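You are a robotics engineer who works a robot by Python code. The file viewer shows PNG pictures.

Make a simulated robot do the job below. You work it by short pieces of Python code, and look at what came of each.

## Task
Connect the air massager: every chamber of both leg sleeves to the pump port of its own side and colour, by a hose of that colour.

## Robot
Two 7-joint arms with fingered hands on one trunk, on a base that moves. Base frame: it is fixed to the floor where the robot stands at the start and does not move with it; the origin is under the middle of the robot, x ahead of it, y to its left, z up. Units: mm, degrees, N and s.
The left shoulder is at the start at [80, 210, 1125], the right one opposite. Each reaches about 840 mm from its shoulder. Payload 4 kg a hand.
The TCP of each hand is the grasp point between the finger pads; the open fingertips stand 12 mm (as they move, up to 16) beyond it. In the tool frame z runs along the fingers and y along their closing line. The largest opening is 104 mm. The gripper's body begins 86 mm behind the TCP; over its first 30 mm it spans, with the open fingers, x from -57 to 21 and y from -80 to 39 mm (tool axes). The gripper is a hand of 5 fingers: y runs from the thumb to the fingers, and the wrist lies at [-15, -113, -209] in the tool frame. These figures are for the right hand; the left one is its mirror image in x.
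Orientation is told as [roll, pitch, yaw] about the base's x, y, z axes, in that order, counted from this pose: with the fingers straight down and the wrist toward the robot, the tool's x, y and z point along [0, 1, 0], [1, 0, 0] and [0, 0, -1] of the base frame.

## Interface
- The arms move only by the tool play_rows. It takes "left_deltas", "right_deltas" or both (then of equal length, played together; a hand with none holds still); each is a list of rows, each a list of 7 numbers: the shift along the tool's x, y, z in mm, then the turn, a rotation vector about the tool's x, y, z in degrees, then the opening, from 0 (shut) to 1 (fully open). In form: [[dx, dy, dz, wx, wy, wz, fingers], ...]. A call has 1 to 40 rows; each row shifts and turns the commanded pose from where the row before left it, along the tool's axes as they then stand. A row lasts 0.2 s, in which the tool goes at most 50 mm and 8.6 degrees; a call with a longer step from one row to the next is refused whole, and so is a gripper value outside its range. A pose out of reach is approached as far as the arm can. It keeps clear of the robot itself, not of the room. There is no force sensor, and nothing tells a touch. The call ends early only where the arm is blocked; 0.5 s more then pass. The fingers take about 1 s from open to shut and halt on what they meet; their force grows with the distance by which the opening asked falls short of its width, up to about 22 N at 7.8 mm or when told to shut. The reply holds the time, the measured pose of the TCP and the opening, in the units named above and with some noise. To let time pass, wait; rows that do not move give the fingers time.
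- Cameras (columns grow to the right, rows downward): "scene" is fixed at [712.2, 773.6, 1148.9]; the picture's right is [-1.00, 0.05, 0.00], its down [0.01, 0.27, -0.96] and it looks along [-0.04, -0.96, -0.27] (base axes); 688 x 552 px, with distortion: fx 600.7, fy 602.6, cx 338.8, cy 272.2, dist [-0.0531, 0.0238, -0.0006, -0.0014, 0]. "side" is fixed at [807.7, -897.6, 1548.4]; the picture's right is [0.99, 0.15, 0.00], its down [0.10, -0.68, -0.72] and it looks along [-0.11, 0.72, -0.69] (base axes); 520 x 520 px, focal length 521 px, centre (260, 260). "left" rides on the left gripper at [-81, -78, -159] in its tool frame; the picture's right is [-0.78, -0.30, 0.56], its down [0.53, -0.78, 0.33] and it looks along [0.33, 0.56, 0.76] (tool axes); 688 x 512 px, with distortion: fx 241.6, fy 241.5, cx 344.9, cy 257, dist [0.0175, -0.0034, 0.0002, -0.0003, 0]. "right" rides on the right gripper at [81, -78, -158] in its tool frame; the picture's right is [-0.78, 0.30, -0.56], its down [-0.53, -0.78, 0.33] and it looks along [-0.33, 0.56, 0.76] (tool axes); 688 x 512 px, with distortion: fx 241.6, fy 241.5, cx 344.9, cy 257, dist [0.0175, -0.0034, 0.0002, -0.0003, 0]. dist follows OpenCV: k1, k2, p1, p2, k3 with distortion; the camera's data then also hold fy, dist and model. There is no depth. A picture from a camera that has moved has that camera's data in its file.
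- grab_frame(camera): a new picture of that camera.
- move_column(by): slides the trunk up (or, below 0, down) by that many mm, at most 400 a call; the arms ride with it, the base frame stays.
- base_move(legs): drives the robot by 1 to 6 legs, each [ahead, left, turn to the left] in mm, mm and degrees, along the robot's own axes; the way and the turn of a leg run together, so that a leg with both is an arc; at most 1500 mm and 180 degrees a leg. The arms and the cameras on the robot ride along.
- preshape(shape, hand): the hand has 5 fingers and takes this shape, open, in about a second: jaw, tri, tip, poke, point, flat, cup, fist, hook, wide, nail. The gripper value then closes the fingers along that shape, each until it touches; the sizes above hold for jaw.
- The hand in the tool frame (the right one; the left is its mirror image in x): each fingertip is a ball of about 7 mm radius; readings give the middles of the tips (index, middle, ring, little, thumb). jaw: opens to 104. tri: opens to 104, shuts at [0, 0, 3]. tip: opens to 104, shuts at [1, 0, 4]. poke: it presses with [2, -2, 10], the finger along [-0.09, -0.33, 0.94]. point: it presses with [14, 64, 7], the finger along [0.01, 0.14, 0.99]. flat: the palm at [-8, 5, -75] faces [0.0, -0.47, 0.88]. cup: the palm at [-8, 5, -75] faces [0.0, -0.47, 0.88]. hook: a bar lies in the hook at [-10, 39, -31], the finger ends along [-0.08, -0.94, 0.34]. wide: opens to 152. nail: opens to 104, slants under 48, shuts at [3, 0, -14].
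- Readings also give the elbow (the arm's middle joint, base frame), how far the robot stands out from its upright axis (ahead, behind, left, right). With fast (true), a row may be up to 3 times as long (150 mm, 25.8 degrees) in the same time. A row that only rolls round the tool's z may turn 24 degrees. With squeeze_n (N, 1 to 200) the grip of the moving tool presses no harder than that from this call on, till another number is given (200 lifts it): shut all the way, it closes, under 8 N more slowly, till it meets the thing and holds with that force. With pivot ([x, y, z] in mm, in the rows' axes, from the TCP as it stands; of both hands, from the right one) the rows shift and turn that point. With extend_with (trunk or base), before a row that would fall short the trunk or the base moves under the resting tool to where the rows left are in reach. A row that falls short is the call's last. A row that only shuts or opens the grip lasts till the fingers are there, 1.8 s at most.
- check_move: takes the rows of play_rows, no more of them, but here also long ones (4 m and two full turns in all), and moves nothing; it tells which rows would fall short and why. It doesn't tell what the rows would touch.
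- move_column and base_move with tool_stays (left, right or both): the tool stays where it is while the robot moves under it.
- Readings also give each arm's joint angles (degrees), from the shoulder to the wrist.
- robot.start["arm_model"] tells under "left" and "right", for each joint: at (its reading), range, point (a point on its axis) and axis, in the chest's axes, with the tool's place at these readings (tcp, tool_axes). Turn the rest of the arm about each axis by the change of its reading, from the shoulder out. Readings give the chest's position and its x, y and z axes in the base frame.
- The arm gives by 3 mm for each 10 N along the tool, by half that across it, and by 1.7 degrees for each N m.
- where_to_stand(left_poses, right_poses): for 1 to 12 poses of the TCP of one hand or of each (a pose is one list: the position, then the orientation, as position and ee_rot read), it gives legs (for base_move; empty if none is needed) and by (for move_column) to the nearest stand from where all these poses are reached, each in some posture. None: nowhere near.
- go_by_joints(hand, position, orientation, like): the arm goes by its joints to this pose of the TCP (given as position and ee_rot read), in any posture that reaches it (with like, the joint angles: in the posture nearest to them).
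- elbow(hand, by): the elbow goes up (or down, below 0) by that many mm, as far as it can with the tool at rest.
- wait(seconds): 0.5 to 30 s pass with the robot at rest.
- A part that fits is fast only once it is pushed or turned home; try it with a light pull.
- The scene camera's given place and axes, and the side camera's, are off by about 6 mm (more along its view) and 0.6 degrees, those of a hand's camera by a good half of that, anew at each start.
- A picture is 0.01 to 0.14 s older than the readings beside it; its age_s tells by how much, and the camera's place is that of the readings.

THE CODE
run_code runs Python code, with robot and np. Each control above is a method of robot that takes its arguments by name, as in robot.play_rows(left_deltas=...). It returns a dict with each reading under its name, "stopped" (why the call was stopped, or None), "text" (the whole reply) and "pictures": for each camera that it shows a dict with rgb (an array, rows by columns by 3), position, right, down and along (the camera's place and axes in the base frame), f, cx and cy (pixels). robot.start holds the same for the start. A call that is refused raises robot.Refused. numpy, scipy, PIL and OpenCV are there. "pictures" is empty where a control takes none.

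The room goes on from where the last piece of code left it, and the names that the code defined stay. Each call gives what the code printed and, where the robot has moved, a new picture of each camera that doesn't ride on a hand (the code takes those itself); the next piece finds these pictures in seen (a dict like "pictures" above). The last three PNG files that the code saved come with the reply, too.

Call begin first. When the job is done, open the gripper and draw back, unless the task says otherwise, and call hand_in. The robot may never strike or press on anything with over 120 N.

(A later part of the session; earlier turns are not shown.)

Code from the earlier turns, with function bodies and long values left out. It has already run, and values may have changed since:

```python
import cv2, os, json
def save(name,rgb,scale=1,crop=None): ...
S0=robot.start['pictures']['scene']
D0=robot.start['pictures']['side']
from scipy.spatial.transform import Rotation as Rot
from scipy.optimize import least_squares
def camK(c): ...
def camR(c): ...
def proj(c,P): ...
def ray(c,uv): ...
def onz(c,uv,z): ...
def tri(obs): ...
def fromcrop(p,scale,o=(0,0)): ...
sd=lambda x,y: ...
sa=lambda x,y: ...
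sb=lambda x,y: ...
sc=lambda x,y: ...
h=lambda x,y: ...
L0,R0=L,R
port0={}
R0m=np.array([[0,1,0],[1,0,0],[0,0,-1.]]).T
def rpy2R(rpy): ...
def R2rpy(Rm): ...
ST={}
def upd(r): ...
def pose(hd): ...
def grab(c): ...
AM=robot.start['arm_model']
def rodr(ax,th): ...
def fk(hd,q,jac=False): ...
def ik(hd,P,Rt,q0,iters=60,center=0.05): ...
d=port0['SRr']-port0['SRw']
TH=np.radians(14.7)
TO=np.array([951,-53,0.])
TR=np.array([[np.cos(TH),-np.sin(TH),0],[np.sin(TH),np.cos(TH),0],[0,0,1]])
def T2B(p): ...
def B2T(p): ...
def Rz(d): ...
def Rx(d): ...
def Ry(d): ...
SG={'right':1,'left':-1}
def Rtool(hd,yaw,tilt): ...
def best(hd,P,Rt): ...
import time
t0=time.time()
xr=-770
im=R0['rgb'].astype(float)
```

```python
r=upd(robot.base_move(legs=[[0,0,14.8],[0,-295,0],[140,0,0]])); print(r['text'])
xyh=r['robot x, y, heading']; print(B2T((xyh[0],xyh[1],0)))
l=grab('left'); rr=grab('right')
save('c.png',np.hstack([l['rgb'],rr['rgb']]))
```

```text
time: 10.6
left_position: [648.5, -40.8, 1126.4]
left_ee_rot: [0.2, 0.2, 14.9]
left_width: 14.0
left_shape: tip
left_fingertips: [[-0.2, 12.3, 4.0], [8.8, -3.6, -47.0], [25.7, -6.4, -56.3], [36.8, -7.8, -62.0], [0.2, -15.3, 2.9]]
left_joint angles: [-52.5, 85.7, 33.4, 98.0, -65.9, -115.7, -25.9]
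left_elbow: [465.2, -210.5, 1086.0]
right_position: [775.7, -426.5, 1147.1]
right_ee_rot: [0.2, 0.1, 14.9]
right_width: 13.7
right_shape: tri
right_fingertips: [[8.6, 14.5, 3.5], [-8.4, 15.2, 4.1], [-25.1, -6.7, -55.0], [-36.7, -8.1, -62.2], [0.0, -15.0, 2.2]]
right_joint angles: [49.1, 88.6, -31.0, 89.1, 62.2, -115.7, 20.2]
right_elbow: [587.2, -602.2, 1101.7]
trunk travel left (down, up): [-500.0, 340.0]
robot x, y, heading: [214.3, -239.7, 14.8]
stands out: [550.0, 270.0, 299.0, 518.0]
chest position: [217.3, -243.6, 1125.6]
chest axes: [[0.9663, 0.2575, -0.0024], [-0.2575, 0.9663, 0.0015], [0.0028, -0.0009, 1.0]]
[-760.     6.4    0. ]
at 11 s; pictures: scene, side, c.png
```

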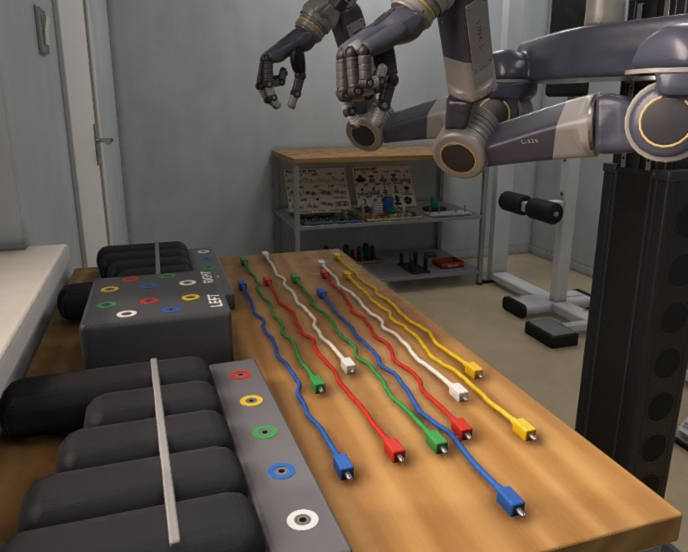

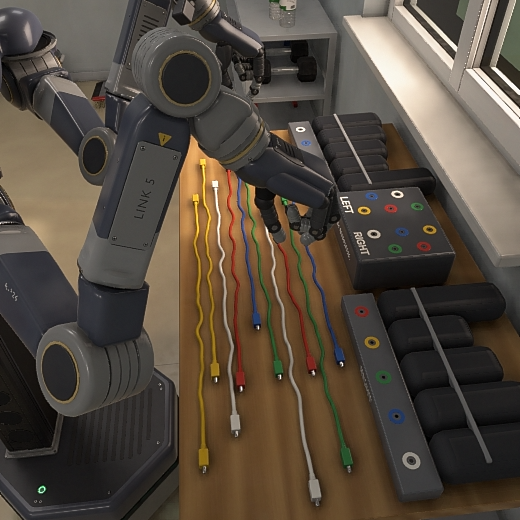

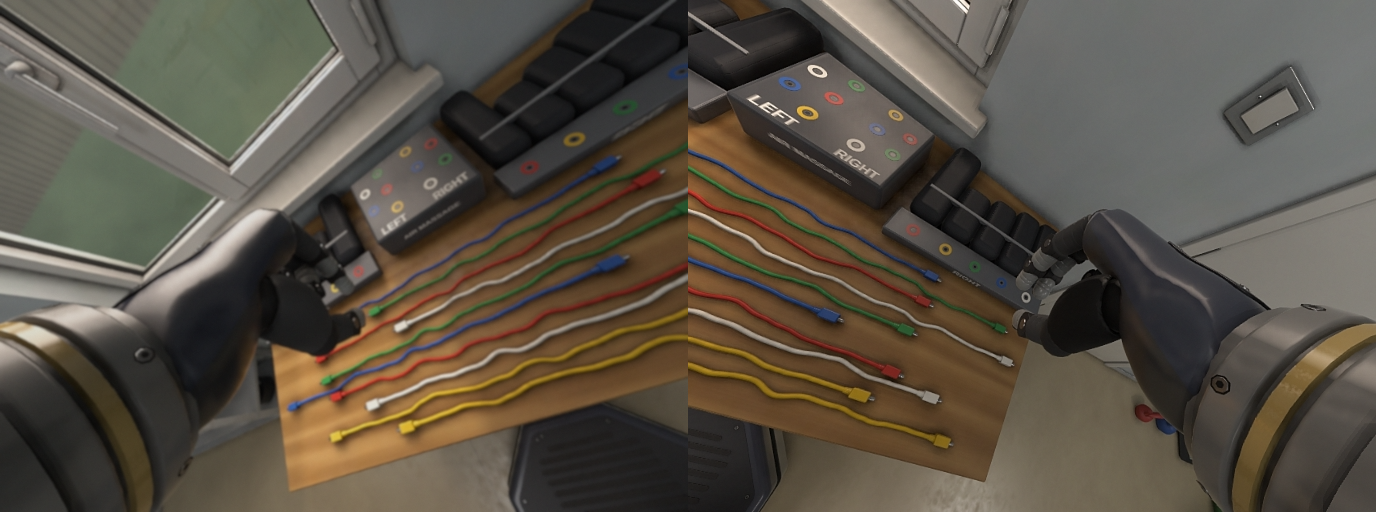

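```python
r=upd(robot.base_move(legs=[[25,0,0]]))
xyh=r['robot x, y, heading']; print(xyh,B2T((xyh[0],xyh[1],0)), r['chest position'])
OPEN={'left':0.14,'right':0.14}
def rows_to(P0,Ra,P1,Rb,w,step=30,astep=6,n=None):
    rv=Rot.from_matrix(Ra.T@Rb).as_rotvec()
    if n is None: n=nrows(P0,Ra,P1,Rb,step,astep)
    rows=[];Rc=Ra.copy(); d=(np.array(P1)-P0)/n; dR=Rot.from_rotvec(rv/n).as_matrix()
    for i in range(n):
        rows.append([float(x) for x in np.r_[Rc.T@d,np.degrees(rv/n),w]]); Rc=Rc@dR
    return rows
def nrows(P0,Ra,P1,Rb,step=30,astep=6):
    return int(max(1,np.ceil(np.linalg.norm(np.array(P1)-P0)/step),np.ceil(np.degrees(Rot.from_matrix(Ra.T@Rb).magnitude())/astep)))
def path_rows(hd,wps,step=30,astep=6):
    P,Rm=pose(hd); rows=[]
    for P1,R1 in wps:
        if R1 is None: R1=Rm
        P1=np.array(P1,float)
        rows+=rows_to(P,Rm,P1,R1,OPEN[hd],step,astep); P,Rm=P1,R1
    return rows
def play(hd,rows,**kw):
    for i in range(0,len(rows),40):
        r=upd(robot.play_rows(**{hd+'_deltas':rows[i:i+40]},**kw))
        if r['stopped']: break
    return r
def show(hd):
    P,Rm=pose(hd); print(hd,'T',B2T(P),'rpy',np.array(ST[hd+'_ee_rot']),'w',ST[hd+'_width'],'q',np.array(ST[hd+'_joint angles']).round(),'elb',B2T(ST[hd+'_elbow']).round())
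def move(hd,wps,step=30,astep=6,quiet=False,**kw):
    r=play(hd,path_rows(hd,wps,step,astep),**kw)
    P,Rm=pose(hd); e=np.array(wps[-1][0])-P
    if not quiet or np.linalg.norm(e)>3: show(hd); print('  err',e)
    return r
def check(hd,wps):
    r=robot.check_move(**{hd+'_deltas':path_rows(hd,wps,45,8)[:40]}); return r['text']
def RT(hd,yaw,tilt): return TR@Rtool(hd,yaw,tilt)
xr=-735
for zc in (1075,1125,1175):
  print('chest',zc)
  for nm,p in (('PRy',(56,-37,903)),('PLg',(56,37,903)),('PLw',(29,82,903))):
    out=[]
    for yaw in (-70,-50,-30,-10,10):
        b=best('right',np.array(p)-np.array([xr,0,zc]),Rtool('right',yaw,-45))
        out.append('x%d'%b[1] if b[0] else '%d'%-b[1])
    print(nm,out,best('right',np.array(p)-np.array([xr,0,zc]),Rtool('right',-30,-45))[2:])
print(check('left',[(T2B((-250,300,1000)),RT('left',0,20))]))
print(check('right',[(T2B((-250,-300,1000)),RT('right',0,20))]))
```

```text
[241.1, -236.6, 14.7] [-733.3    2.6    0. ] [241.9, -238.6, 1125.3]
chest 1075
PRy ['25', '40', '40', '23', 'x121'] (array([  5.9,  71.4, -47.6,  42.2,  32.8, -46.9,  74.4]), array([ 354.4, -251.8, -107. ]))
PLg ['x61', '27', '31', '16', 'x207'] (array([ -4.6,  74.6, -47.6,  33.8,  27.4, -45.2,  81.6]), array([ 363.2, -200.1,  -91.3]))
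PLw ['x63', '30', '37', '27', 'x42'] (array([ -8. ,  72.7, -47.9,  39. ,  20.9, -49.5,  89.6]), array([ 359.1, -183.8, -100.5]))
chest 1125
PRy ['22', '38', '37', '19', 'x217'] (array([  5.1,  67. , -47.6,  39.7,  30.5, -41.1,  74.3]), array([ 345.9, -247.2, -128.4]))
PLg ['x12', '24', '28', '11', 'x235'] (array([ -5.7,  70.4, -47.3,  30.9,  24.7, -39.3,  82.5]), array([ 355.6, -195.5, -111.9]))
PLw ['x13', '27', '34', '24', 'x66'] (array([ -9. ,  68.3, -47.2,  36.3,  17.2, -43.9,  91.1]), array([ 350. , -180.2, -122.3]))
chest 1175
PRy ['14', '33', '32', '11', 'x248'] (array([  3.4,  63.5, -47.2,  34.7,  29.2, -34.2,  73.5]), array([ 338.6, -238.9, -144.4]))
PLg ['x40', '17', '22', 'x18', 'x151'] (array([ -7.9,  67.5, -46.4,  24.8,  22.7, -32.1,  82.9]), array([ 348.7, -185.6, -126.1]))
PLw ['x28', '20', '29', '17', 'x206'] (array([-11. ,  64.9, -46.1,  31. ,  13.5, -37. ,  92.8]), array([ 341.1, -172.2, -138.5]))
every row is in reach
left fingertips at the last pose, as now bent (base frame): [[647.0, 177.0, 996.0], [631.0, 165.0, 1047.0], [625.0, 176.0, 1061.0], [622.0, 183.0, 1071.0], [618.0, 170.0, 997.0]]
every row is in reach
right fingertips at the last pose, as now bent (base frame): [[796.0, -396.0, 992.0], [801.0, -412.0, 999.0], [779.0, -413.0, 1059.0], [780.0, -422.0, 1070.0], [770.0, -411.0, 996.0]]
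at 12 s; pictures: scene, side
```

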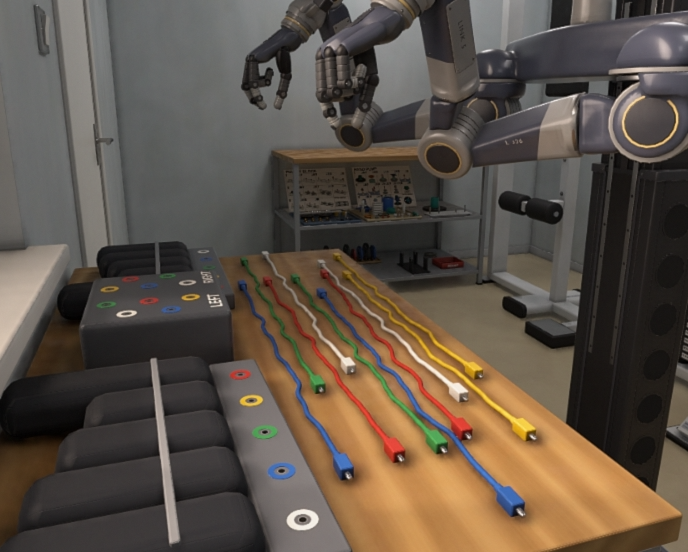

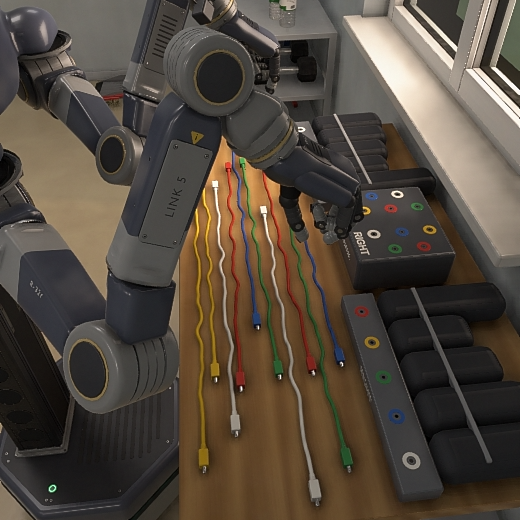

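```python
upd(robot.preshape(shape='tip',hand='right'))
OPEN={'left':0.3,'right':0.3}
move('left',[(T2B((-200,330,1000)),RT('left',0,0))])
move('right',[(T2B((-200,-330,1000)),RT('right',0,0))])
CAL=[]
def cal(hd):
    c=grab(hd); c['hand']=hd; c['pose']=pose(hd); c['q']=ST[hd+'_joint angles']; CAL.append(c); return c
l=cal('left'); rr=cal('right')
save('c.png',np.hstack([l['rgb'],rr['rgb']]))
for i in range(4):
    r=upd(robot.wait(seconds=0.5)); print(r['left_position'],r['left_ee_rot'],r['right_position'],r['right_ee_rot'],r['chest position'])
print(robot.grab_frame(camera='left')['text'])
```

```text
left T [-195.9  332.3  999.3] rpy [ 0.2  0.1 14.9] w 30.0 q [-25.  90.  72.  94. -57. -92. -64.] elb [-392.   72. 1117.]
  err [-3.4 -3.3  0.7]
right T [-200.4 -329.9 1000.2] rpy [ 0.2  0.2 14.9] w 30.2 q [ 61.  76. -55.  95.  62. -91.  20.] elb [-528. -466. 1032.]
  err [ 0.4 -0.  -0.2]
[677.3, 218.8, 999.1] [0.2, 0.1, 14.9] [840.8, -422.7, 1000.4] [0.1, 0.2, 14.9] [241.8, -237.4, 1114.5]
[677.3, 218.8, 999.1] [0.2, 0.1, 14.9] [840.7, -422.8, 1000.4] [0.1, 0.2, 14.9] [241.8, -237.4, 1114.5]
[677.3, 218.8, 999.2] [0.2, 0.1, 14.9] [840.7, -422.8, 1000.4] [0.1, 0.2, 14.9] [241.8, -237.4, 1114.5]
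[677.3, 218.8, 999.2] [0.2, 0.1, 14.9] [840.7, -422.8, 1000.4] [0.1, 0.2, 14.9] [241.8, -237.4, 1114.5]
taken
at 19 s; pictures: scene, side, c.png
```

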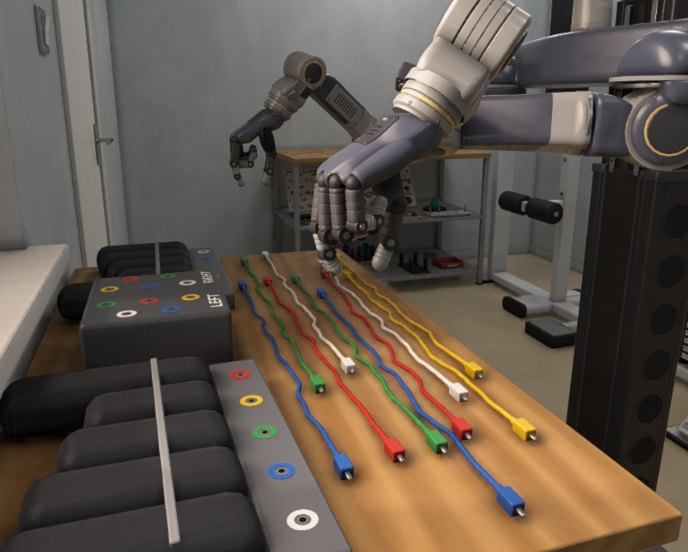

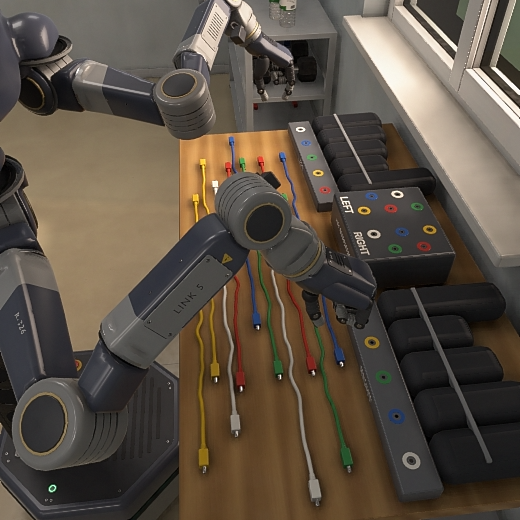

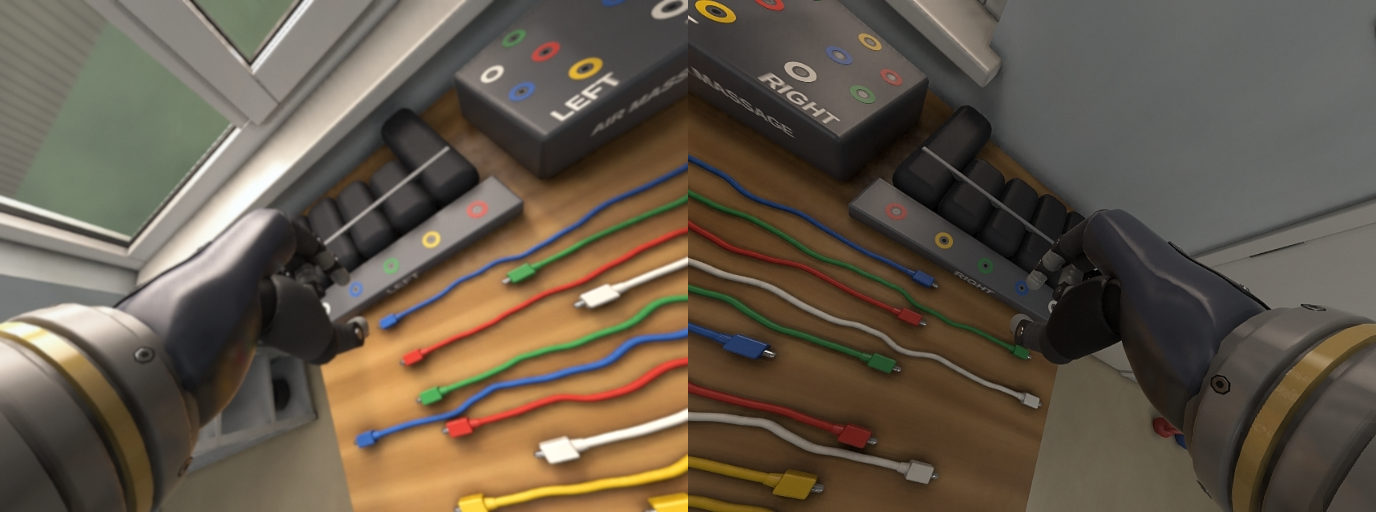

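```python
def chest():
    return np.array(ST['chest position'],float), np.array(ST['chest axes'],float).T
def ikw(hd,P,Rm,q0=None):
    c,A=chest()
    if q0 is None: return best(hd,A.T@(P-c),A.T@Rm)
    return ik(hd,A.T@(P-c),A.T@Rm,q0)
P=T2B((-200,330,1000)); Rm=RT('left',0,0)
print(ikw('left',P,Rm))
r=upd(robot.elbow(hand='left',by=-150)); show('left')
for (p,yaw,tilt) in [((-100,-150,1000),0,0),((0,-40,970),-40,-45),((-100,-250,930),-30,-45),((-100,-420,930),-50,-45),((-160,-400,920),0,0),((-160,-420,900),0,40),((-100,-230,980),0,30)]:
    w=[(T2B(p),RT('right',yaw,tilt))]
    t=check('right',w)
    if not t.startswith('every row'): print(p,t); continue
    move('right',w); upd(robot.wait(seconds=0.5)); cal('right')
def sheet(name,ims,cols=2,scale=1):
    ims=list(ims)
    H=max(i.shape[0] for i in ims); W=max(i.shape[1] for i in ims)
    ims=[np.pad(i,((0,H-i.shape[0]),(0,W-i.shape[1]),(0,0))) for i in ims]
    while len(ims)%cols: ims.append(np.zeros_like(ims[0]))
    save(name,np.vstack([np.hstack(ims[i:i+cols]) for i in range(0,len(ims),cols)]),scale)
sheet('a.png',[c['rgb'] for c in CAL[2:6]]); sheet('b.png',[c['rgb'] for c in CAL[6:]])
```

```text
(np.False_, np.float64(-25.523799163370384), array([-26.3,  95.6,  75.4,  94.1, -62.5, -89.5, -65.4]), array([336.5,  61.9,  25. ]))
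left T [-195.9  332.8  998.8] rpy [ 0.2  0.2 14.9] w 30.0 q [  -6.   65.   37.   94.  -21. -114.  -38.] elb [-394.  175.  975.]
right T [ -96.2 -149.2  998.1] rpy [ 0.  -0.2 14.4] w 32.0 q [ 28.  83. -62.  75.  51. -86.  38.] elb [-402. -358. 1078.]
  err [-3.5 -1.8  1.9]
right T [ -3.7 -41.4 970. ] rpy [ 45.   -0.1 -25. ] w 32.1 q [ 14.  67. -57.  68.  20. -64.  99.] elb [-395. -291.  998.]
  err [3.3 2.3 0. ]
right T [-101.2 -251.9  934. ] rpy [ 45.5  -0.3 -15.6] w 32.1 q [ 56.  52. -58.  90.  48. -58.  60.] elb [-541. -409.  934.]
  err [ 0.7  2.1 -4. ]
right T [ -96.4 -419.2  924.9] rpy [ 44.7   0.1 -35. ] w 32.1 q [ 64.  54. -54.  81.  43. -56.  61.] elb [-567. -429.  942.]
  err [-3.2 -1.6  5.1]
right T [-161.4 -399.7  922.2] rpy [ 0.2  0.1 14.7] w 32.1 q [ 65.  72. -66.  81.  62. -73.   8.] elb [-553. -469. 1023.]
  err [ 1.4  0.1 -2.2]
right T [-162.2 -419.2  900.1] rpy [-39.8  -0.2  14.9] w 32.1 q [ 60.  75. -86.  91.  25. -78.  21.] elb [-527. -466. 1045.]
  err [ 2.3 -0.3 -0.1]
right T [ -96.9 -231.1  979.6] rpy [-30.1   0.2  14.7] w 32.1 q [ 28.  85. -74.  76.  36. -93.  29.] elb [-400. -362. 1091.]
  err [-3.3  0.3  0.4]
at 40 s; pictures: scene, side, a.png, b.png
```

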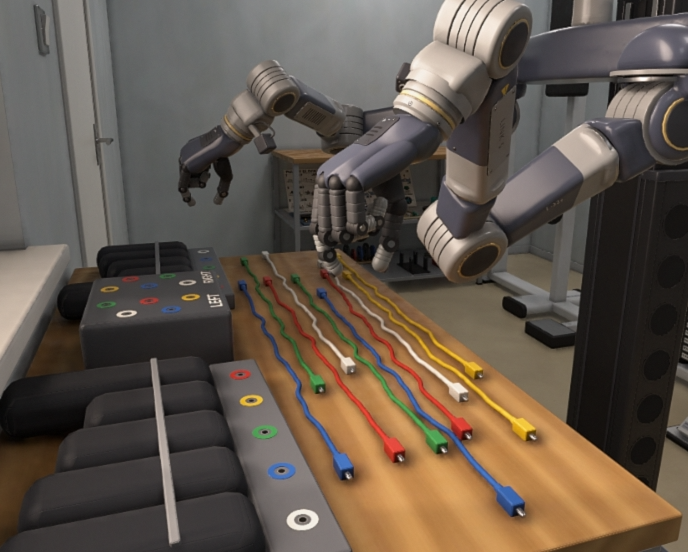

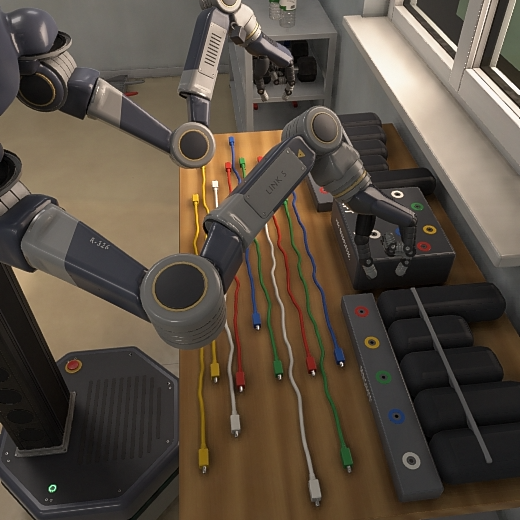

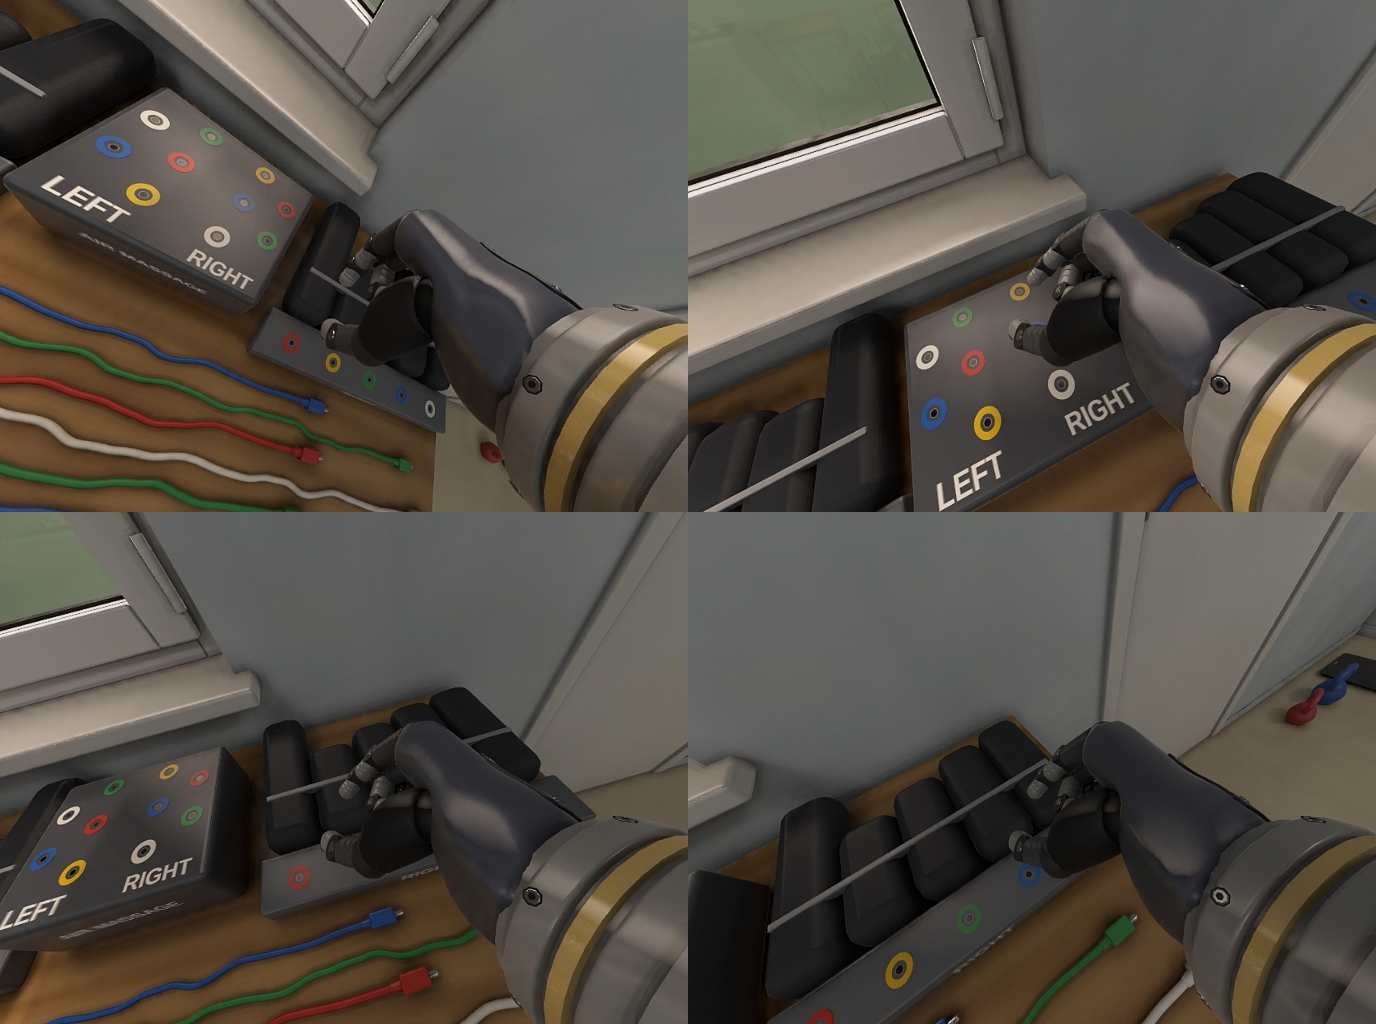

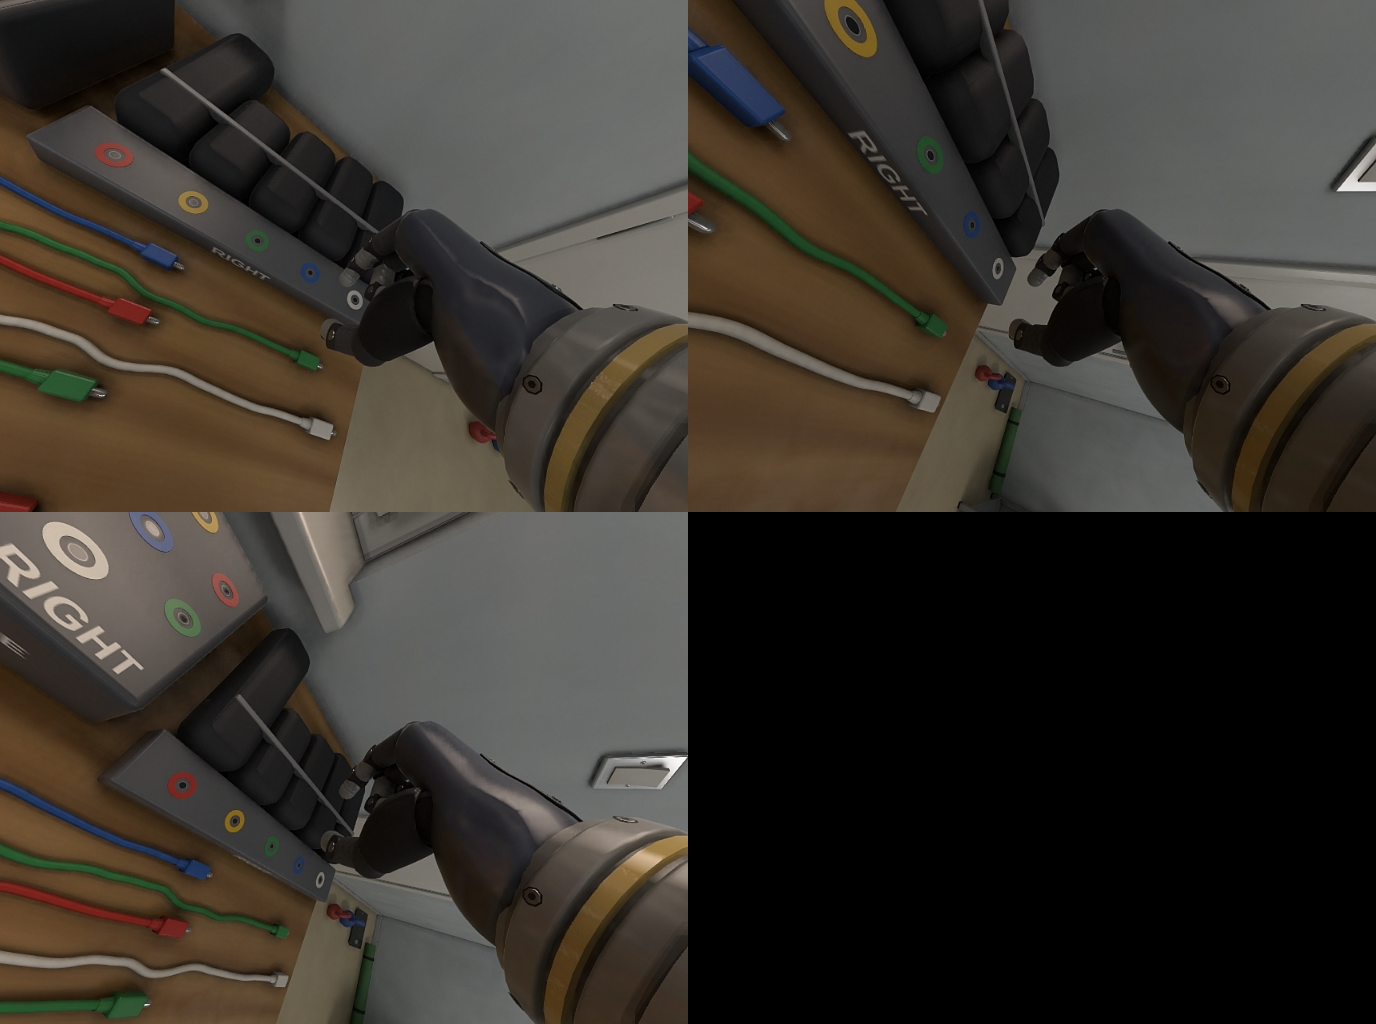

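```python
upd(robot.wait(seconds=0.5))
CMD={hd:pose(hd) for hd in ('left','right')}
def path_rows(hd,wps,step=30,astep=6):
    P,Rm=CMD[hd]; rows=[]
    for P1,R1 in wps:
        if R1 is None: R1=Rm
        P1=np.array(P1,float)
        rows+=rows_to(P,Rm,P1,R1,OPEN[hd],step,astep); P,Rm=P1,R1
    return rows
def advance(hd,rows):
    P,Rm=CMD[hd]; P=P.copy()
    for row in rows:
        P=P+Rm@np.array(row[:3]); Rm=Rm@Rot.from_rotvec(np.radians(row[3:6])).as_matrix()
    CMD[hd]=(P,Rm)
class Stop(Exception): pass
def play(hd,rows,**kw):
    for i in range(0,len(rows),40):
        r=upd(robot.play_rows(**{hd+'_deltas':rows[i:i+40]},**kw))
        advance(hd,rows[i:i+40])
        if r['stopped']:
            print(r['text']); CMD[hd]=pose(hd); raise Stop(r['stopped'])
    return r
def perr(hd):
    P,Rm=pose(hd); return CMD[hd][0]-P, np.degrees(Rot.from_matrix(CMD[hd][1]@Rm.T).as_rotvec())
def move(hd,wps,step=30,astep=6,quiet=False,settle=True,**kw):
    rows=path_rows(hd,wps,step,astep)
    if settle: rows+=[[0,0,0,0,0,0,OPEN[hd]]]*2
    r=play(hd,rows,**kw)
    e,a=perr(hd)
    if not quiet or np.linalg.norm(e)>4: show(hd); print('  err',e,a)
    return r
move('right',[(T2B((-200,-330,1000)),RT('right',0,0))])
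n0=len(CAL)
for (p,yaw,tilt) in [((-100,150,1000),0,0),((0,40,970),40,-45),((-100,250,930),30,-45),((-100,420,930),50,-45),((-160,400,920),0,0),((-160,420,900),0,40),((-100,230,980),0,30)]:
    w=[(T2B(p),RT('left',yaw,tilt))]
    t=check('left',w)
    if not t.startswith('every row'): print(p,t); continue
    move('left',w); upd(robot.wait(seconds=0.5)); print('  after',perr('left')); cal('left')
sheet('a.png',[c['rgb'] for c in CAL[n0:]],cols=3,scale=0.7)
```

```text
right T [-202.6 -330.9 1000.2] rpy [ 0.2 -0.3 14.6] w 32.1 q [ 61.  73. -53.  96.  59. -92.  20.] elb [-530. -463. 1028.]
  err [ 2.3  1.6 -0.2] [-0.3  0.2  0.1]
left T [-105.5  147.  1002.1] rpy [-0.3  0.  14.6] w 30.0 q [-25.  68.  30.  76. -28. -98. -12.] elb [-414.   96.  995.]
  err [ 4.5  4.3 -2.1] [0.3 0.1 0.1]
  after (array([ 4.5,  4.5, -2. ]), array([0.3, 0.1, 0.2]))
left T [ -4.3  35.1 971.6] rpy [-45.5   0.1  54.5] w 30.0 q [-38.  63.  44.  67. -32. -59.  48.] elb [-460.   46.  974.]
  err [ 2.9  5.8 -1.6] [0.4 0.3 0.2]
  after (array([ 3.1,  5.7, -1.5]), array([0.3, 0.1, 0.4]))
left T [-102.5  246.1  933. ] rpy [-45.5   0.1  44.5] w 30.0 q [-18.  50.  54.  90.   3. -84.   8.] elb [-453.  128.  924.]
  err [ 1.4  4.4 -3. ] [0.4 0.3 0.2]
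  after (array([ 1.2,  4.5, -2.9]), array([0.4, 0.1, 0.2]))
left T [-102.3  414.8  933.9] rpy [-44.9   0.2  64.5] w 30.0 q [ -2.  55.  56.  83.  -3. -77.   9.] elb [-422.  192.  942.]
  err [ 0.9  5.6 -3.9] [ 0.1 -0.2  0.2]
  after (array([ 0.9,  5.6, -3.8]), array([ 0.1, -0.2,  0.2]))
left T [-163.   397.   921.3] rpy [-0.3 -0.1 14.7] w 30.0 q [   8.   55.   32.   82.   -5. -100.  -37.] elb [-422.  234.  936.]
  err [ 2.1  3.7 -1.3] [0.3 0.2 0. ]
  after (array([ 1.9,  3.7, -1.4]), array([ 0.3,  0.2, -0.1]))
left T [-163.1  416.2  900.7] rpy [39.7  0.1 14.6] w 30.0 q [  1.  38.  16.  92. -28. -77. -38.] elb [-489.  208.  874.]
  err [ 2.1  4.5 -0.7] [ 0.3 -0.   0.1]
  after (array([ 2.1,  4.5, -0.8]), array([ 0.3, -0. ,  0.1]))
left T [-103.1  225.4  980.9] rpy [29.8  0.  14.8] w 30.0 q [-17.  59.  10.  76. -38. -93. -18.] elb [-421.  137.  950.]
  err [ 1.8  5.2 -0.9] [ 0.2  0.1 -0.1]
  after (array([ 1.6,  5.3, -0.9]), array([ 0.2,  0.1, -0.1]))
at 62 s; pictures: scene, side, a.png
```

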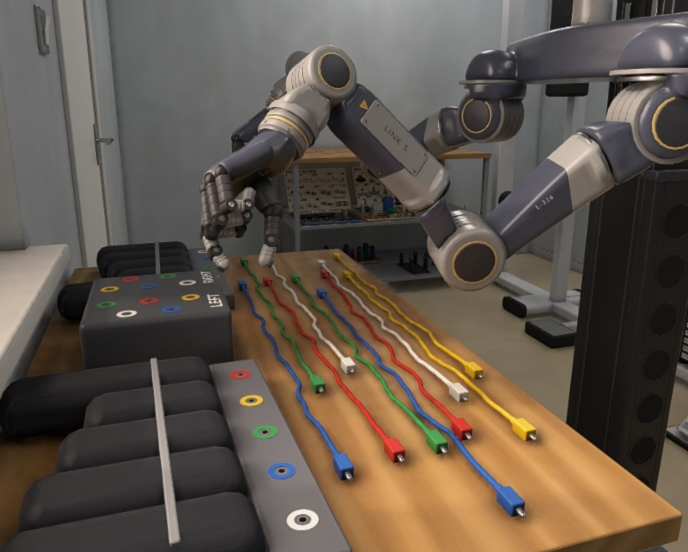

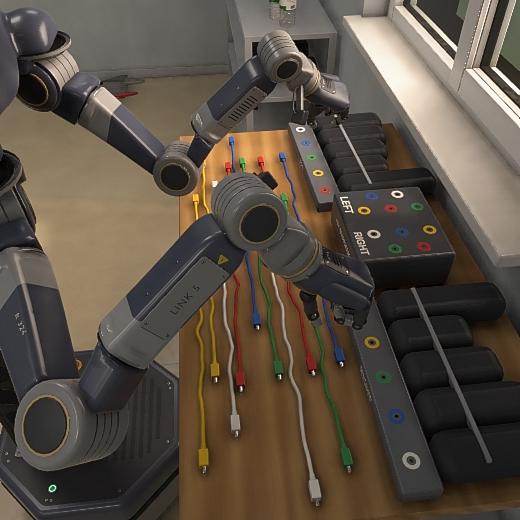

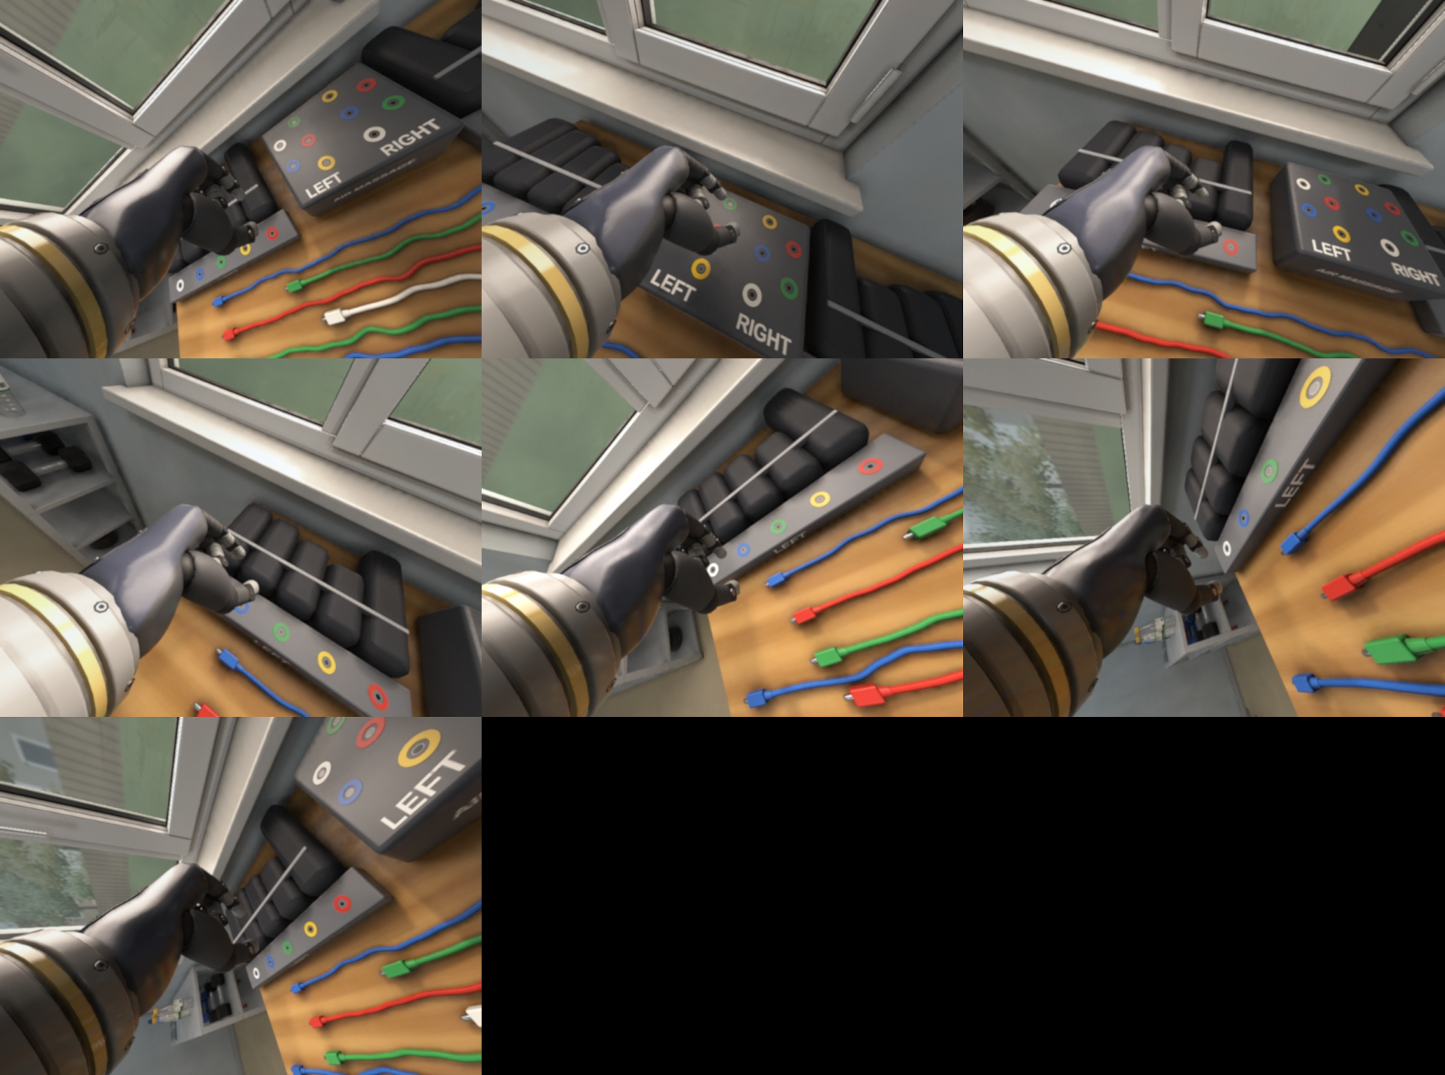

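```python
move('left',[(T2B((-200,330,1000)),RT('left',0,0))])
r=upd(robot.elbow(hand='left',by=60)); show('left')
def rect(c,P,half=25,res=0.25):
    g=np.arange(-half,half+res/2,res); X,Y=np.meshgrid(g,g)
    pts=np.stack([P[0]+X.ravel(),P[1]+Y.ravel(),np.full(X.size,P[2])],1)
    uv=proj(c,pts).astype(np.float32); n=len(g)
    return cv2.remap(c['rgb'],uv[:,0].reshape(n,n),uv[:,1].reshape(n,n),cv2.INTER_CUBIC),g
from scipy.ndimage import map_coordinates
from scipy.optimize import minimize
def sample(img,uv):
    uv=np.asarray(uv,np.float32); sh=uv.shape[:-1]
    u=uv.reshape(-1,2)
    return np.stack([map_coordinates(img[...,k],[u[:,1],u[:,0]],order=1,mode='nearest') for k in range(img.shape[2])],-1).reshape(*sh,-1)
ANG=np.linspace(0,2*np.pi,36,endpoint=False)
def ringfit(c,P,search=10):
    img=c['rgb'].astype(np.float32)
    X=(P-c['position'])@camR(c).T
    if X[2]<30 or np.hypot(X[0],X[1])/X[2]>1.7: return None
    cir=np.stack([np.cos(ANG),np.sin(ANG),0*ANG],1)
    uv=proj(c,P+15*cir); H,W=img.shape[:2]
    if uv.min()<1 or uv[:,0].max()>W-2 or uv[:,1].max()>H-2: return None
    def prof(d,rad):
        pts=P+np.r_[d,0]+rad[:,None,None]*cir[None]
        return sample(img,proj(c,pts.reshape(-1,3)).reshape(len(rad),len(ANG),2))
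    r1=np.array([9.5,11.5,15.5,17])
    def score(d):
        s=prof(d,r1); df=(s[0]+s[1]-s[2]-s[3])/2; m=df.mean(0)
        return np.linalg.norm(m)-0.5*np.sqrt(((df-m)**2).sum(1).mean())
    g=np.arange(-search,search+.1,1.5)
    bs=max(((score((x,y)),x,y) for x in g for y in g))
    r2=np.arange(9,17.6,0.5)
    def cost(d):
        s=prof(d,r2); s=s-s.mean(0,keepdims=True)
        return ((s-s.mean(1,keepdims=True))**2).mean()/ (s**2).mean()
    o=minimize(cost,bs[1:],method='Nelder-Mead',options=dict(xatol=0.02,fatol=1e-5,initial_simplex=np.array(bs[1:])+np.array([[0,0],[1,0],[0,1.]])))
    Q=P+np.r_[o.x,0]
    return proj(c,Q)[0],o.fun,bs[0],Q
OBS=[]
S0['hand']='scene';D0['hand']='side'
VIEWS=CAL+[S0,D0]
for i,c in enumerate(VIEWS):
    out=[]
    for k,P in port0.items():
        f=ringfit(c,P,search=12)
        if f is None: continue
        ok=f[1]<0.15 and f[2]>12
        if ok: OBS.append((i,k,f[0])); out.append('%s(%.0f,%.0f|%.2f)'%(k,*(f[3]-P)[:2],f[1]))
    print(i,c['hand'],' '.join(out))
```

```text
left T [-205.   325.9 1001.8] rpy [-0.5  0.1 14.5] w 30.0 q [  -4.   62.   34.   96.  -17. -116.  -36.] elb [-400.  185.  969.]
  err [ 3.8  5.2 -1.8] [0.5 0.  0.2]
left T [-205.1  325.4 1001.9] rpy [-0.4  0.  14.4] w 30.0 q [ -17.   73.   53.   96.  -37. -108.  -51.] elb [-390.  118. 1026.]
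0 left SLb(4,1|0.03) SLg(7,1|0.05) SLy(5,1|0.01) SLr(5,2|0.03) PLb(4,3|0.03) PLw(4,1|0.02) PLy(5,1|0.01) PLr(5,2|0.03) PLg(4,2|0.08)
1 right PRw(-2,-2|0.02) PRb(-3,-1|0.08) PRy(-4,-3|0.03) PRr(-3,-2|0.05) SRr(-5,0|0.03) SRy(-4,1|0.01) SRg(1,1|0.02) SRb(2,1|0.06)
2 right PLb(-0,0|0.02) PLw(-1,-1|0.01) PLy(1,-0|0.01) PLr(0,1|0.03) PLg(-1,0|0.08) PRw(1,-0|0.01) PRb(1,1|0.03) PRy(-0,0|0.01) PRg(2,0|0.06) PRr(1,1|0.02) SRr(-2,-1|0.00) SRy(-1,-0|0.02) SRg(4,0|0.03) SRb(5,-0|0.03) SRw(7,5|0.01)
3 right PLb(3,-2|0.01) PLw(3,-3|0.01) PLy(4,-3|0.01) PLr(4,-1|0.01) PLg(3,-1|0.08) PRw(5,-2|0.02) PRy(4,-1|0.01)
4 right PLb(-1,-4|0.04) PLw(-2,-5|0.01) PLy(-0,-4|0.02) PLr(-1,-3|0.03) PLg(-2,-4|0.07) PRw(1,-4|0.01) PRb(-0,-2|0.05) PRy(-1,-3|0.03) PRg(1,-2|0.09) PRr(-0,-2|0.06) SRr(-2,-1|0.01)
5 right SRy(-3,-2|0.01) SRg(2,-3|0.02)
6 right SRr(-4,-1|0.03) SRy(-3,-0|0.01) SRg(2,-1|0.02) SRb(3,-0|0.01) SRw(4,5|0.01)
7 right SRg(-1,-2|0.04) SRb(0,-0|0.03) SRw(1,6|0.02)
8 right PRg(0,-1|0.10) PRr(-2,-1|0.04) SRr(-4,-1|0.01) SRy(-3,-1|0.01) SRg(2,1|0.04) SRb(3,0|0.05) SRw(3,6|0.02)
9 left SLw(9,3|0.02) SLb(7,2|0.06) SLr(7,2|0.01) PLb(7,3|0.02) PLw(7,1|0.00) PLy(6,2|0.01) PLr(7,2|0.02) PLg(6,2|0.06) PRw(6,1|0.00) PRb(6,2|0.02) PRy(5,1|0.01) PRg(6,1|0.02) PRr(5,1|0.02)
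10 left PLy(7,3|0.02) PRw(7,3|0.00) PRb(7,3|0.02) PRy(6,3|0.01) PRg(7,3|0.01) PRr(6,3|0.01)
11 left SLr(5,2|0.01) PLb(4,4|0.02) PLw(4,2|0.01) PLy(5,3|0.01) PLr(4,3|0.03) PLg(4,3|0.06) PRw(4,3|0.01) PRb(4,3|0.05) PRy(3,3|0.04) PRg(4,2|0.04) PRr(3,3|0.06)
12 left SLg(6,3|0.03) SLy(4,5|0.01)
13 left SLw(6,-0|0.07) SLb(3,1|0.02) SLg(6,1|0.05) SLy(4,2|0.01) SLr(3,3|0.03)
14 left SLw(5,-1|0.03) SLb(1,-1|0.06) SLg(5,1|0.10) SLy(2,1|0.02)
15 left SLw(7,0|0.07) SLb(5,-1|0.08) SLg(7,1|0.07) SLy(6,-0|0.01) SLr(6,0|0.01) PLb(4,1|0.03) PLw(4,-1|0.01) PLy(4,1|0.01)
16 scene SLw(-3,-0|0.01) SLb(-5,3|0.04) SLg(-3,-2|0.08) SLy(-4,2|0.03) SLr(-5,2|0.09) PLw(-6,4|0.05) PLy(-6,3|0.07) PLr(-6,3|0.15) PLg(-7,6|0.14) PRw(-6,3|0.09) PRy(-8,5|0.12)
17 side SLw(3,0|0.04) SLy(4,-1|0.03) SLr(4,-1|0.09) PLb(5,0|0.07) PLw(5,-1|0.01) PLy(5,-1|0.02) PLr(6,0|0.05) PLg(6,0|0.08) PRw(6,-2|0.01) PRb(6,0|0.05) PRy(6,-1|0.02) PRg(6,-1|0.05) PRr(6,-1|0.04) SRr(1,-1|0.02) SRy(1,-0|0.02) SRg(6,-3|0.02) SRb(7,-3|0.02) SRw(8,2|0.01)
at 65 s; pictures: scene, side
```

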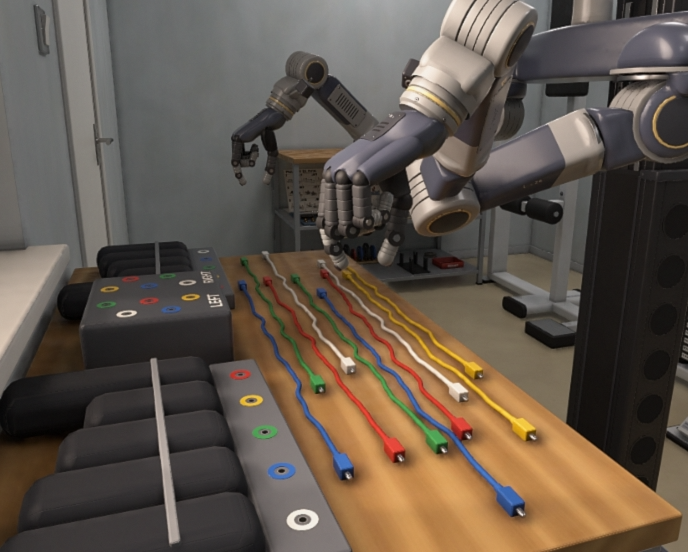

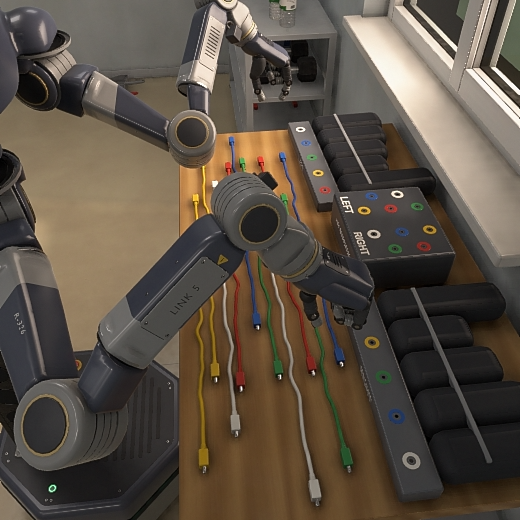

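```python
np.set_printoptions(precision=2,suppress=True,linewidth=170)
PK=list(port0); CN=['left','right','scene','side']
def corr(c,d):
    Rm=camR(c); c2=dict(c)
    c2['position']=c['position']+Rm.T@d[:3]
    R2=Rot.from_rotvec(np.radians(d[3:6])).as_matrix().T@Rm
    c2['right'],c2['down'],c2['along']=R2
    return c2
def bundle(sp,sa_):
    nv=len(VIEWS)
    byv={}
    for i,k,uv in OBS: byv.setdefault(i,[]).append((PK.index(k),uv))
    def res(x,det=False):
        P=x[:60].reshape(20,3); M=x[60:84].reshape(4,6); V=x[84:].reshape(nv,6); r=[]
        for i,o in byv.items():
            c=VIEWS[i]; d=M[CN.index(c['hand'])]+V[i]
            r.append((proj(corr(c,d),P[[a for a,_ in o]])-np.array([b for _,b in o])).ravel()/0.2)
        if det: return r
        r.append((M/np.array([4,4,4,.5,.5,.5])).ravel()); r.append((V/np.array([sp]*3+[sa_]*3)).ravel())
        return np.concatenate(r)
    x0=np.r_[np.array([port0[k] for k in PK]).ravel(),np.zeros(24+6*nv)]
    o=least_squares(res,x0,loss='soft_l1',max_nfev=30)
    return o.x,res(o.x,True)
for sp,sa_ in ((0.01,0.002),(0.8,0.2)):
    x,rs=bundle(sp,sa_)
    print('rms px',[round(float(np.sqrt((r**2).mean())*0.2),2) for r in rs])
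    print(x[60:84].reshape(4,6))
print(x[84:].reshape(-1,6))
PORT={k:x[3*i:3*i+3] for i,k in enumerate(PK)}
MOUNT={n:x[60:84].reshape(4,6)[i] for i,n in enumerate(CN)}
for k in PK: print(k,PORT[k],B2T(PORT[k]))
```

```text
rms px [0.18, 0.22, 0.36, 0.34, 0.3, 0.46, 1.12, 0.94, 0.53, 0.9, 0.77, 0.69, 0.37, 0.63, 0.26, 0.28, 0.08, 0.33]
[[-1.07  3.52 -2.88 -0.04  0.18 -0.06]
 [-0.74  1.36 -1.69 -0.1   0.29  0.79]
 [ 0.87  0.8  -0.55  0.   -0.5   0.29]
 [-1.12 -2.03  2.48  0.02 -0.13  0.45]]
rms px [0.05, 0.04, 0.04, 0.05, 0.04, 0.04, 0.05, 0.05, 0.05, 0.05, 0.06, 0.04, 0.03, 0.04, 0.02, 0.06, 0.05, 0.05]
[[-0.04  1.66 -1.97 -0.19  0.02 -0.17]
 [ 0.37  0.25 -0.36 -0.06  0.17  0.62]
 [-1.48  1.46 -0.65  0.01 -0.43  0.08]
 [-2.05 -0.98  2.74 -0.01  0.03  0.27]]
[[ 0.43 -0.14  0.23 -0.01 -0.02  0.1 ]
 [ 0.57  0.3  -0.03 -0.03  0.11 -0.03]
 [ 0.4   0.34  0.65  0.01 -0.01  0.02]
 [-0.71 -0.19 -0.35 -0.07 -0.13  0.1 ]
 [-0.09 -0.44  0.12  0.04  0.05  0.06]
 [-0.25  0.03  0.19  0.04 -0.02  0.03]
 [ 0.03  0.2  -0.36 -0.05 -0.01 -0.06]
 [-0.02 -0.25 -0.67  0.04 -0.02  0.01]
 [ 0.04 -0.01  0.42  0.01  0.05 -0.06]
 [ 0.76  0.   -0.13 -0.11  0.1  -0.06]
 [-0.03  0.69 -0.   -0.09 -0.02 -0.02]
 [-0.77 -0.11 -0.22  0.07 -0.05  0.05]
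 [-0.23 -0.02 -0.11 -0.02 -0.04  0.02]
 [-0.22 -0.17 -0.6   0.07  0.01 -0.05]
 [ 0.05 -0.37  0.56  0.04  0.01 -0.05]
 [ 0.04  0.34  0.18  0.01  0.02 -0.01]
 [-0.06  0.05 -0.03  0.   -0.05  0.01]
 [-0.07 -0.04  0.09 -0.    0.    0.04]]
SLw [728.61 373.75 831.16] [-106.82  469.22  831.16]
SLb [748.53 306.63 830.9 ] [-104.59  399.24  830.9 ]
SLg [768.9  239.59 830.85] [-101.89  329.22  830.85]
SLy [789.28 172.53 830.85] [-99.2  259.18 830.85]
SLr [809.25 105.37 830.65] [-96.92 189.15 830.65]
PLb [907.79  20.45 885.8 ] [-23.15  82.01 885.8 ]
PLw [961.99  34.74 885.66] [ 32.89  82.08 885.66]
PLy [892.34 -31.13 885.56] [-51.19  36.04 885.56]
PLr [946.54 -16.91 885.69] [  4.85  36.04 885.69]
PLg [1000.75   -2.73  885.91] [ 60.87  36.   885.91]
PRw [ 911.11 -102.78  885.41] [-51.22 -38.03 885.41]
PRb [965.35 -88.5  885.61] [  4.88 -37.98 885.61]
PRy [1019.5   -74.26  885.49] [ 60.86 -37.94 885.49]
PRg [ 949.92 -140.1   885.52] [-23.14 -83.98 885.52]
PRr [1004.1  -125.85  885.44] [ 32.88 -83.94 885.44]
SRr [ 895.16 -256.58  829.79] [-105.67 -182.75  829.79]
SRy [ 912.96 -324.27  829.73] [-105.63 -252.74  829.73]
SRg [ 930.83 -392.16  829.45] [-105.57 -322.94  829.45]
SRb [ 948.52 -459.75  829.19] [-105.62 -392.81  829.19]
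SRw [ 966.31 -527.54  829.  ] [-105.61 -462.89  829.  ]
at 65 s; pictures: none, as the robot has not moved
```

```python
VV=x[84:].reshape(-1,6)
RV=[corr(c,MOUNT[c['hand']]+VV[i]) for i,c in enumerate(VIEWS)]
import pickle
pickle.dump((PORT,MOUNT),open('calib.pkl','wb'))
def crop(c,P,half=40,scale=8):
    uv=proj(c,P)[0]; x0=int(round(uv[0]))-half; y0=int(round(uv[1]))-half
    im=np.pad(c['rgb'],((300,300),(300,300),(0,0)))[y0+300:y0+300+2*half,x0+300:x0+300+2*half]
    return cv2.resize(im,None,fx=scale,fy=scale,interpolation=cv2.INTER_CUBIC),(x0,y0)
Pb=T2B((-160,-258,808))
ims=[]
for i,hf,s in ((7,60,8),(6,30,16),(4,30,16),(8,30,16)):
    im,o=crop(RV[i],Pb,hf,s); print(i,o); ims.append(np.clip(im*1.5,0,255).astype(np.uint8))
sheet('a.png',ims[:2],2,0.75); sheet('b.png',ims[2:],2,0.75)
```

```text
7 (-8, 26)
6 (130, 224)
4 (351, 374)
8 (167, 325)
at 65 s; pictures: a.png, b.png
```

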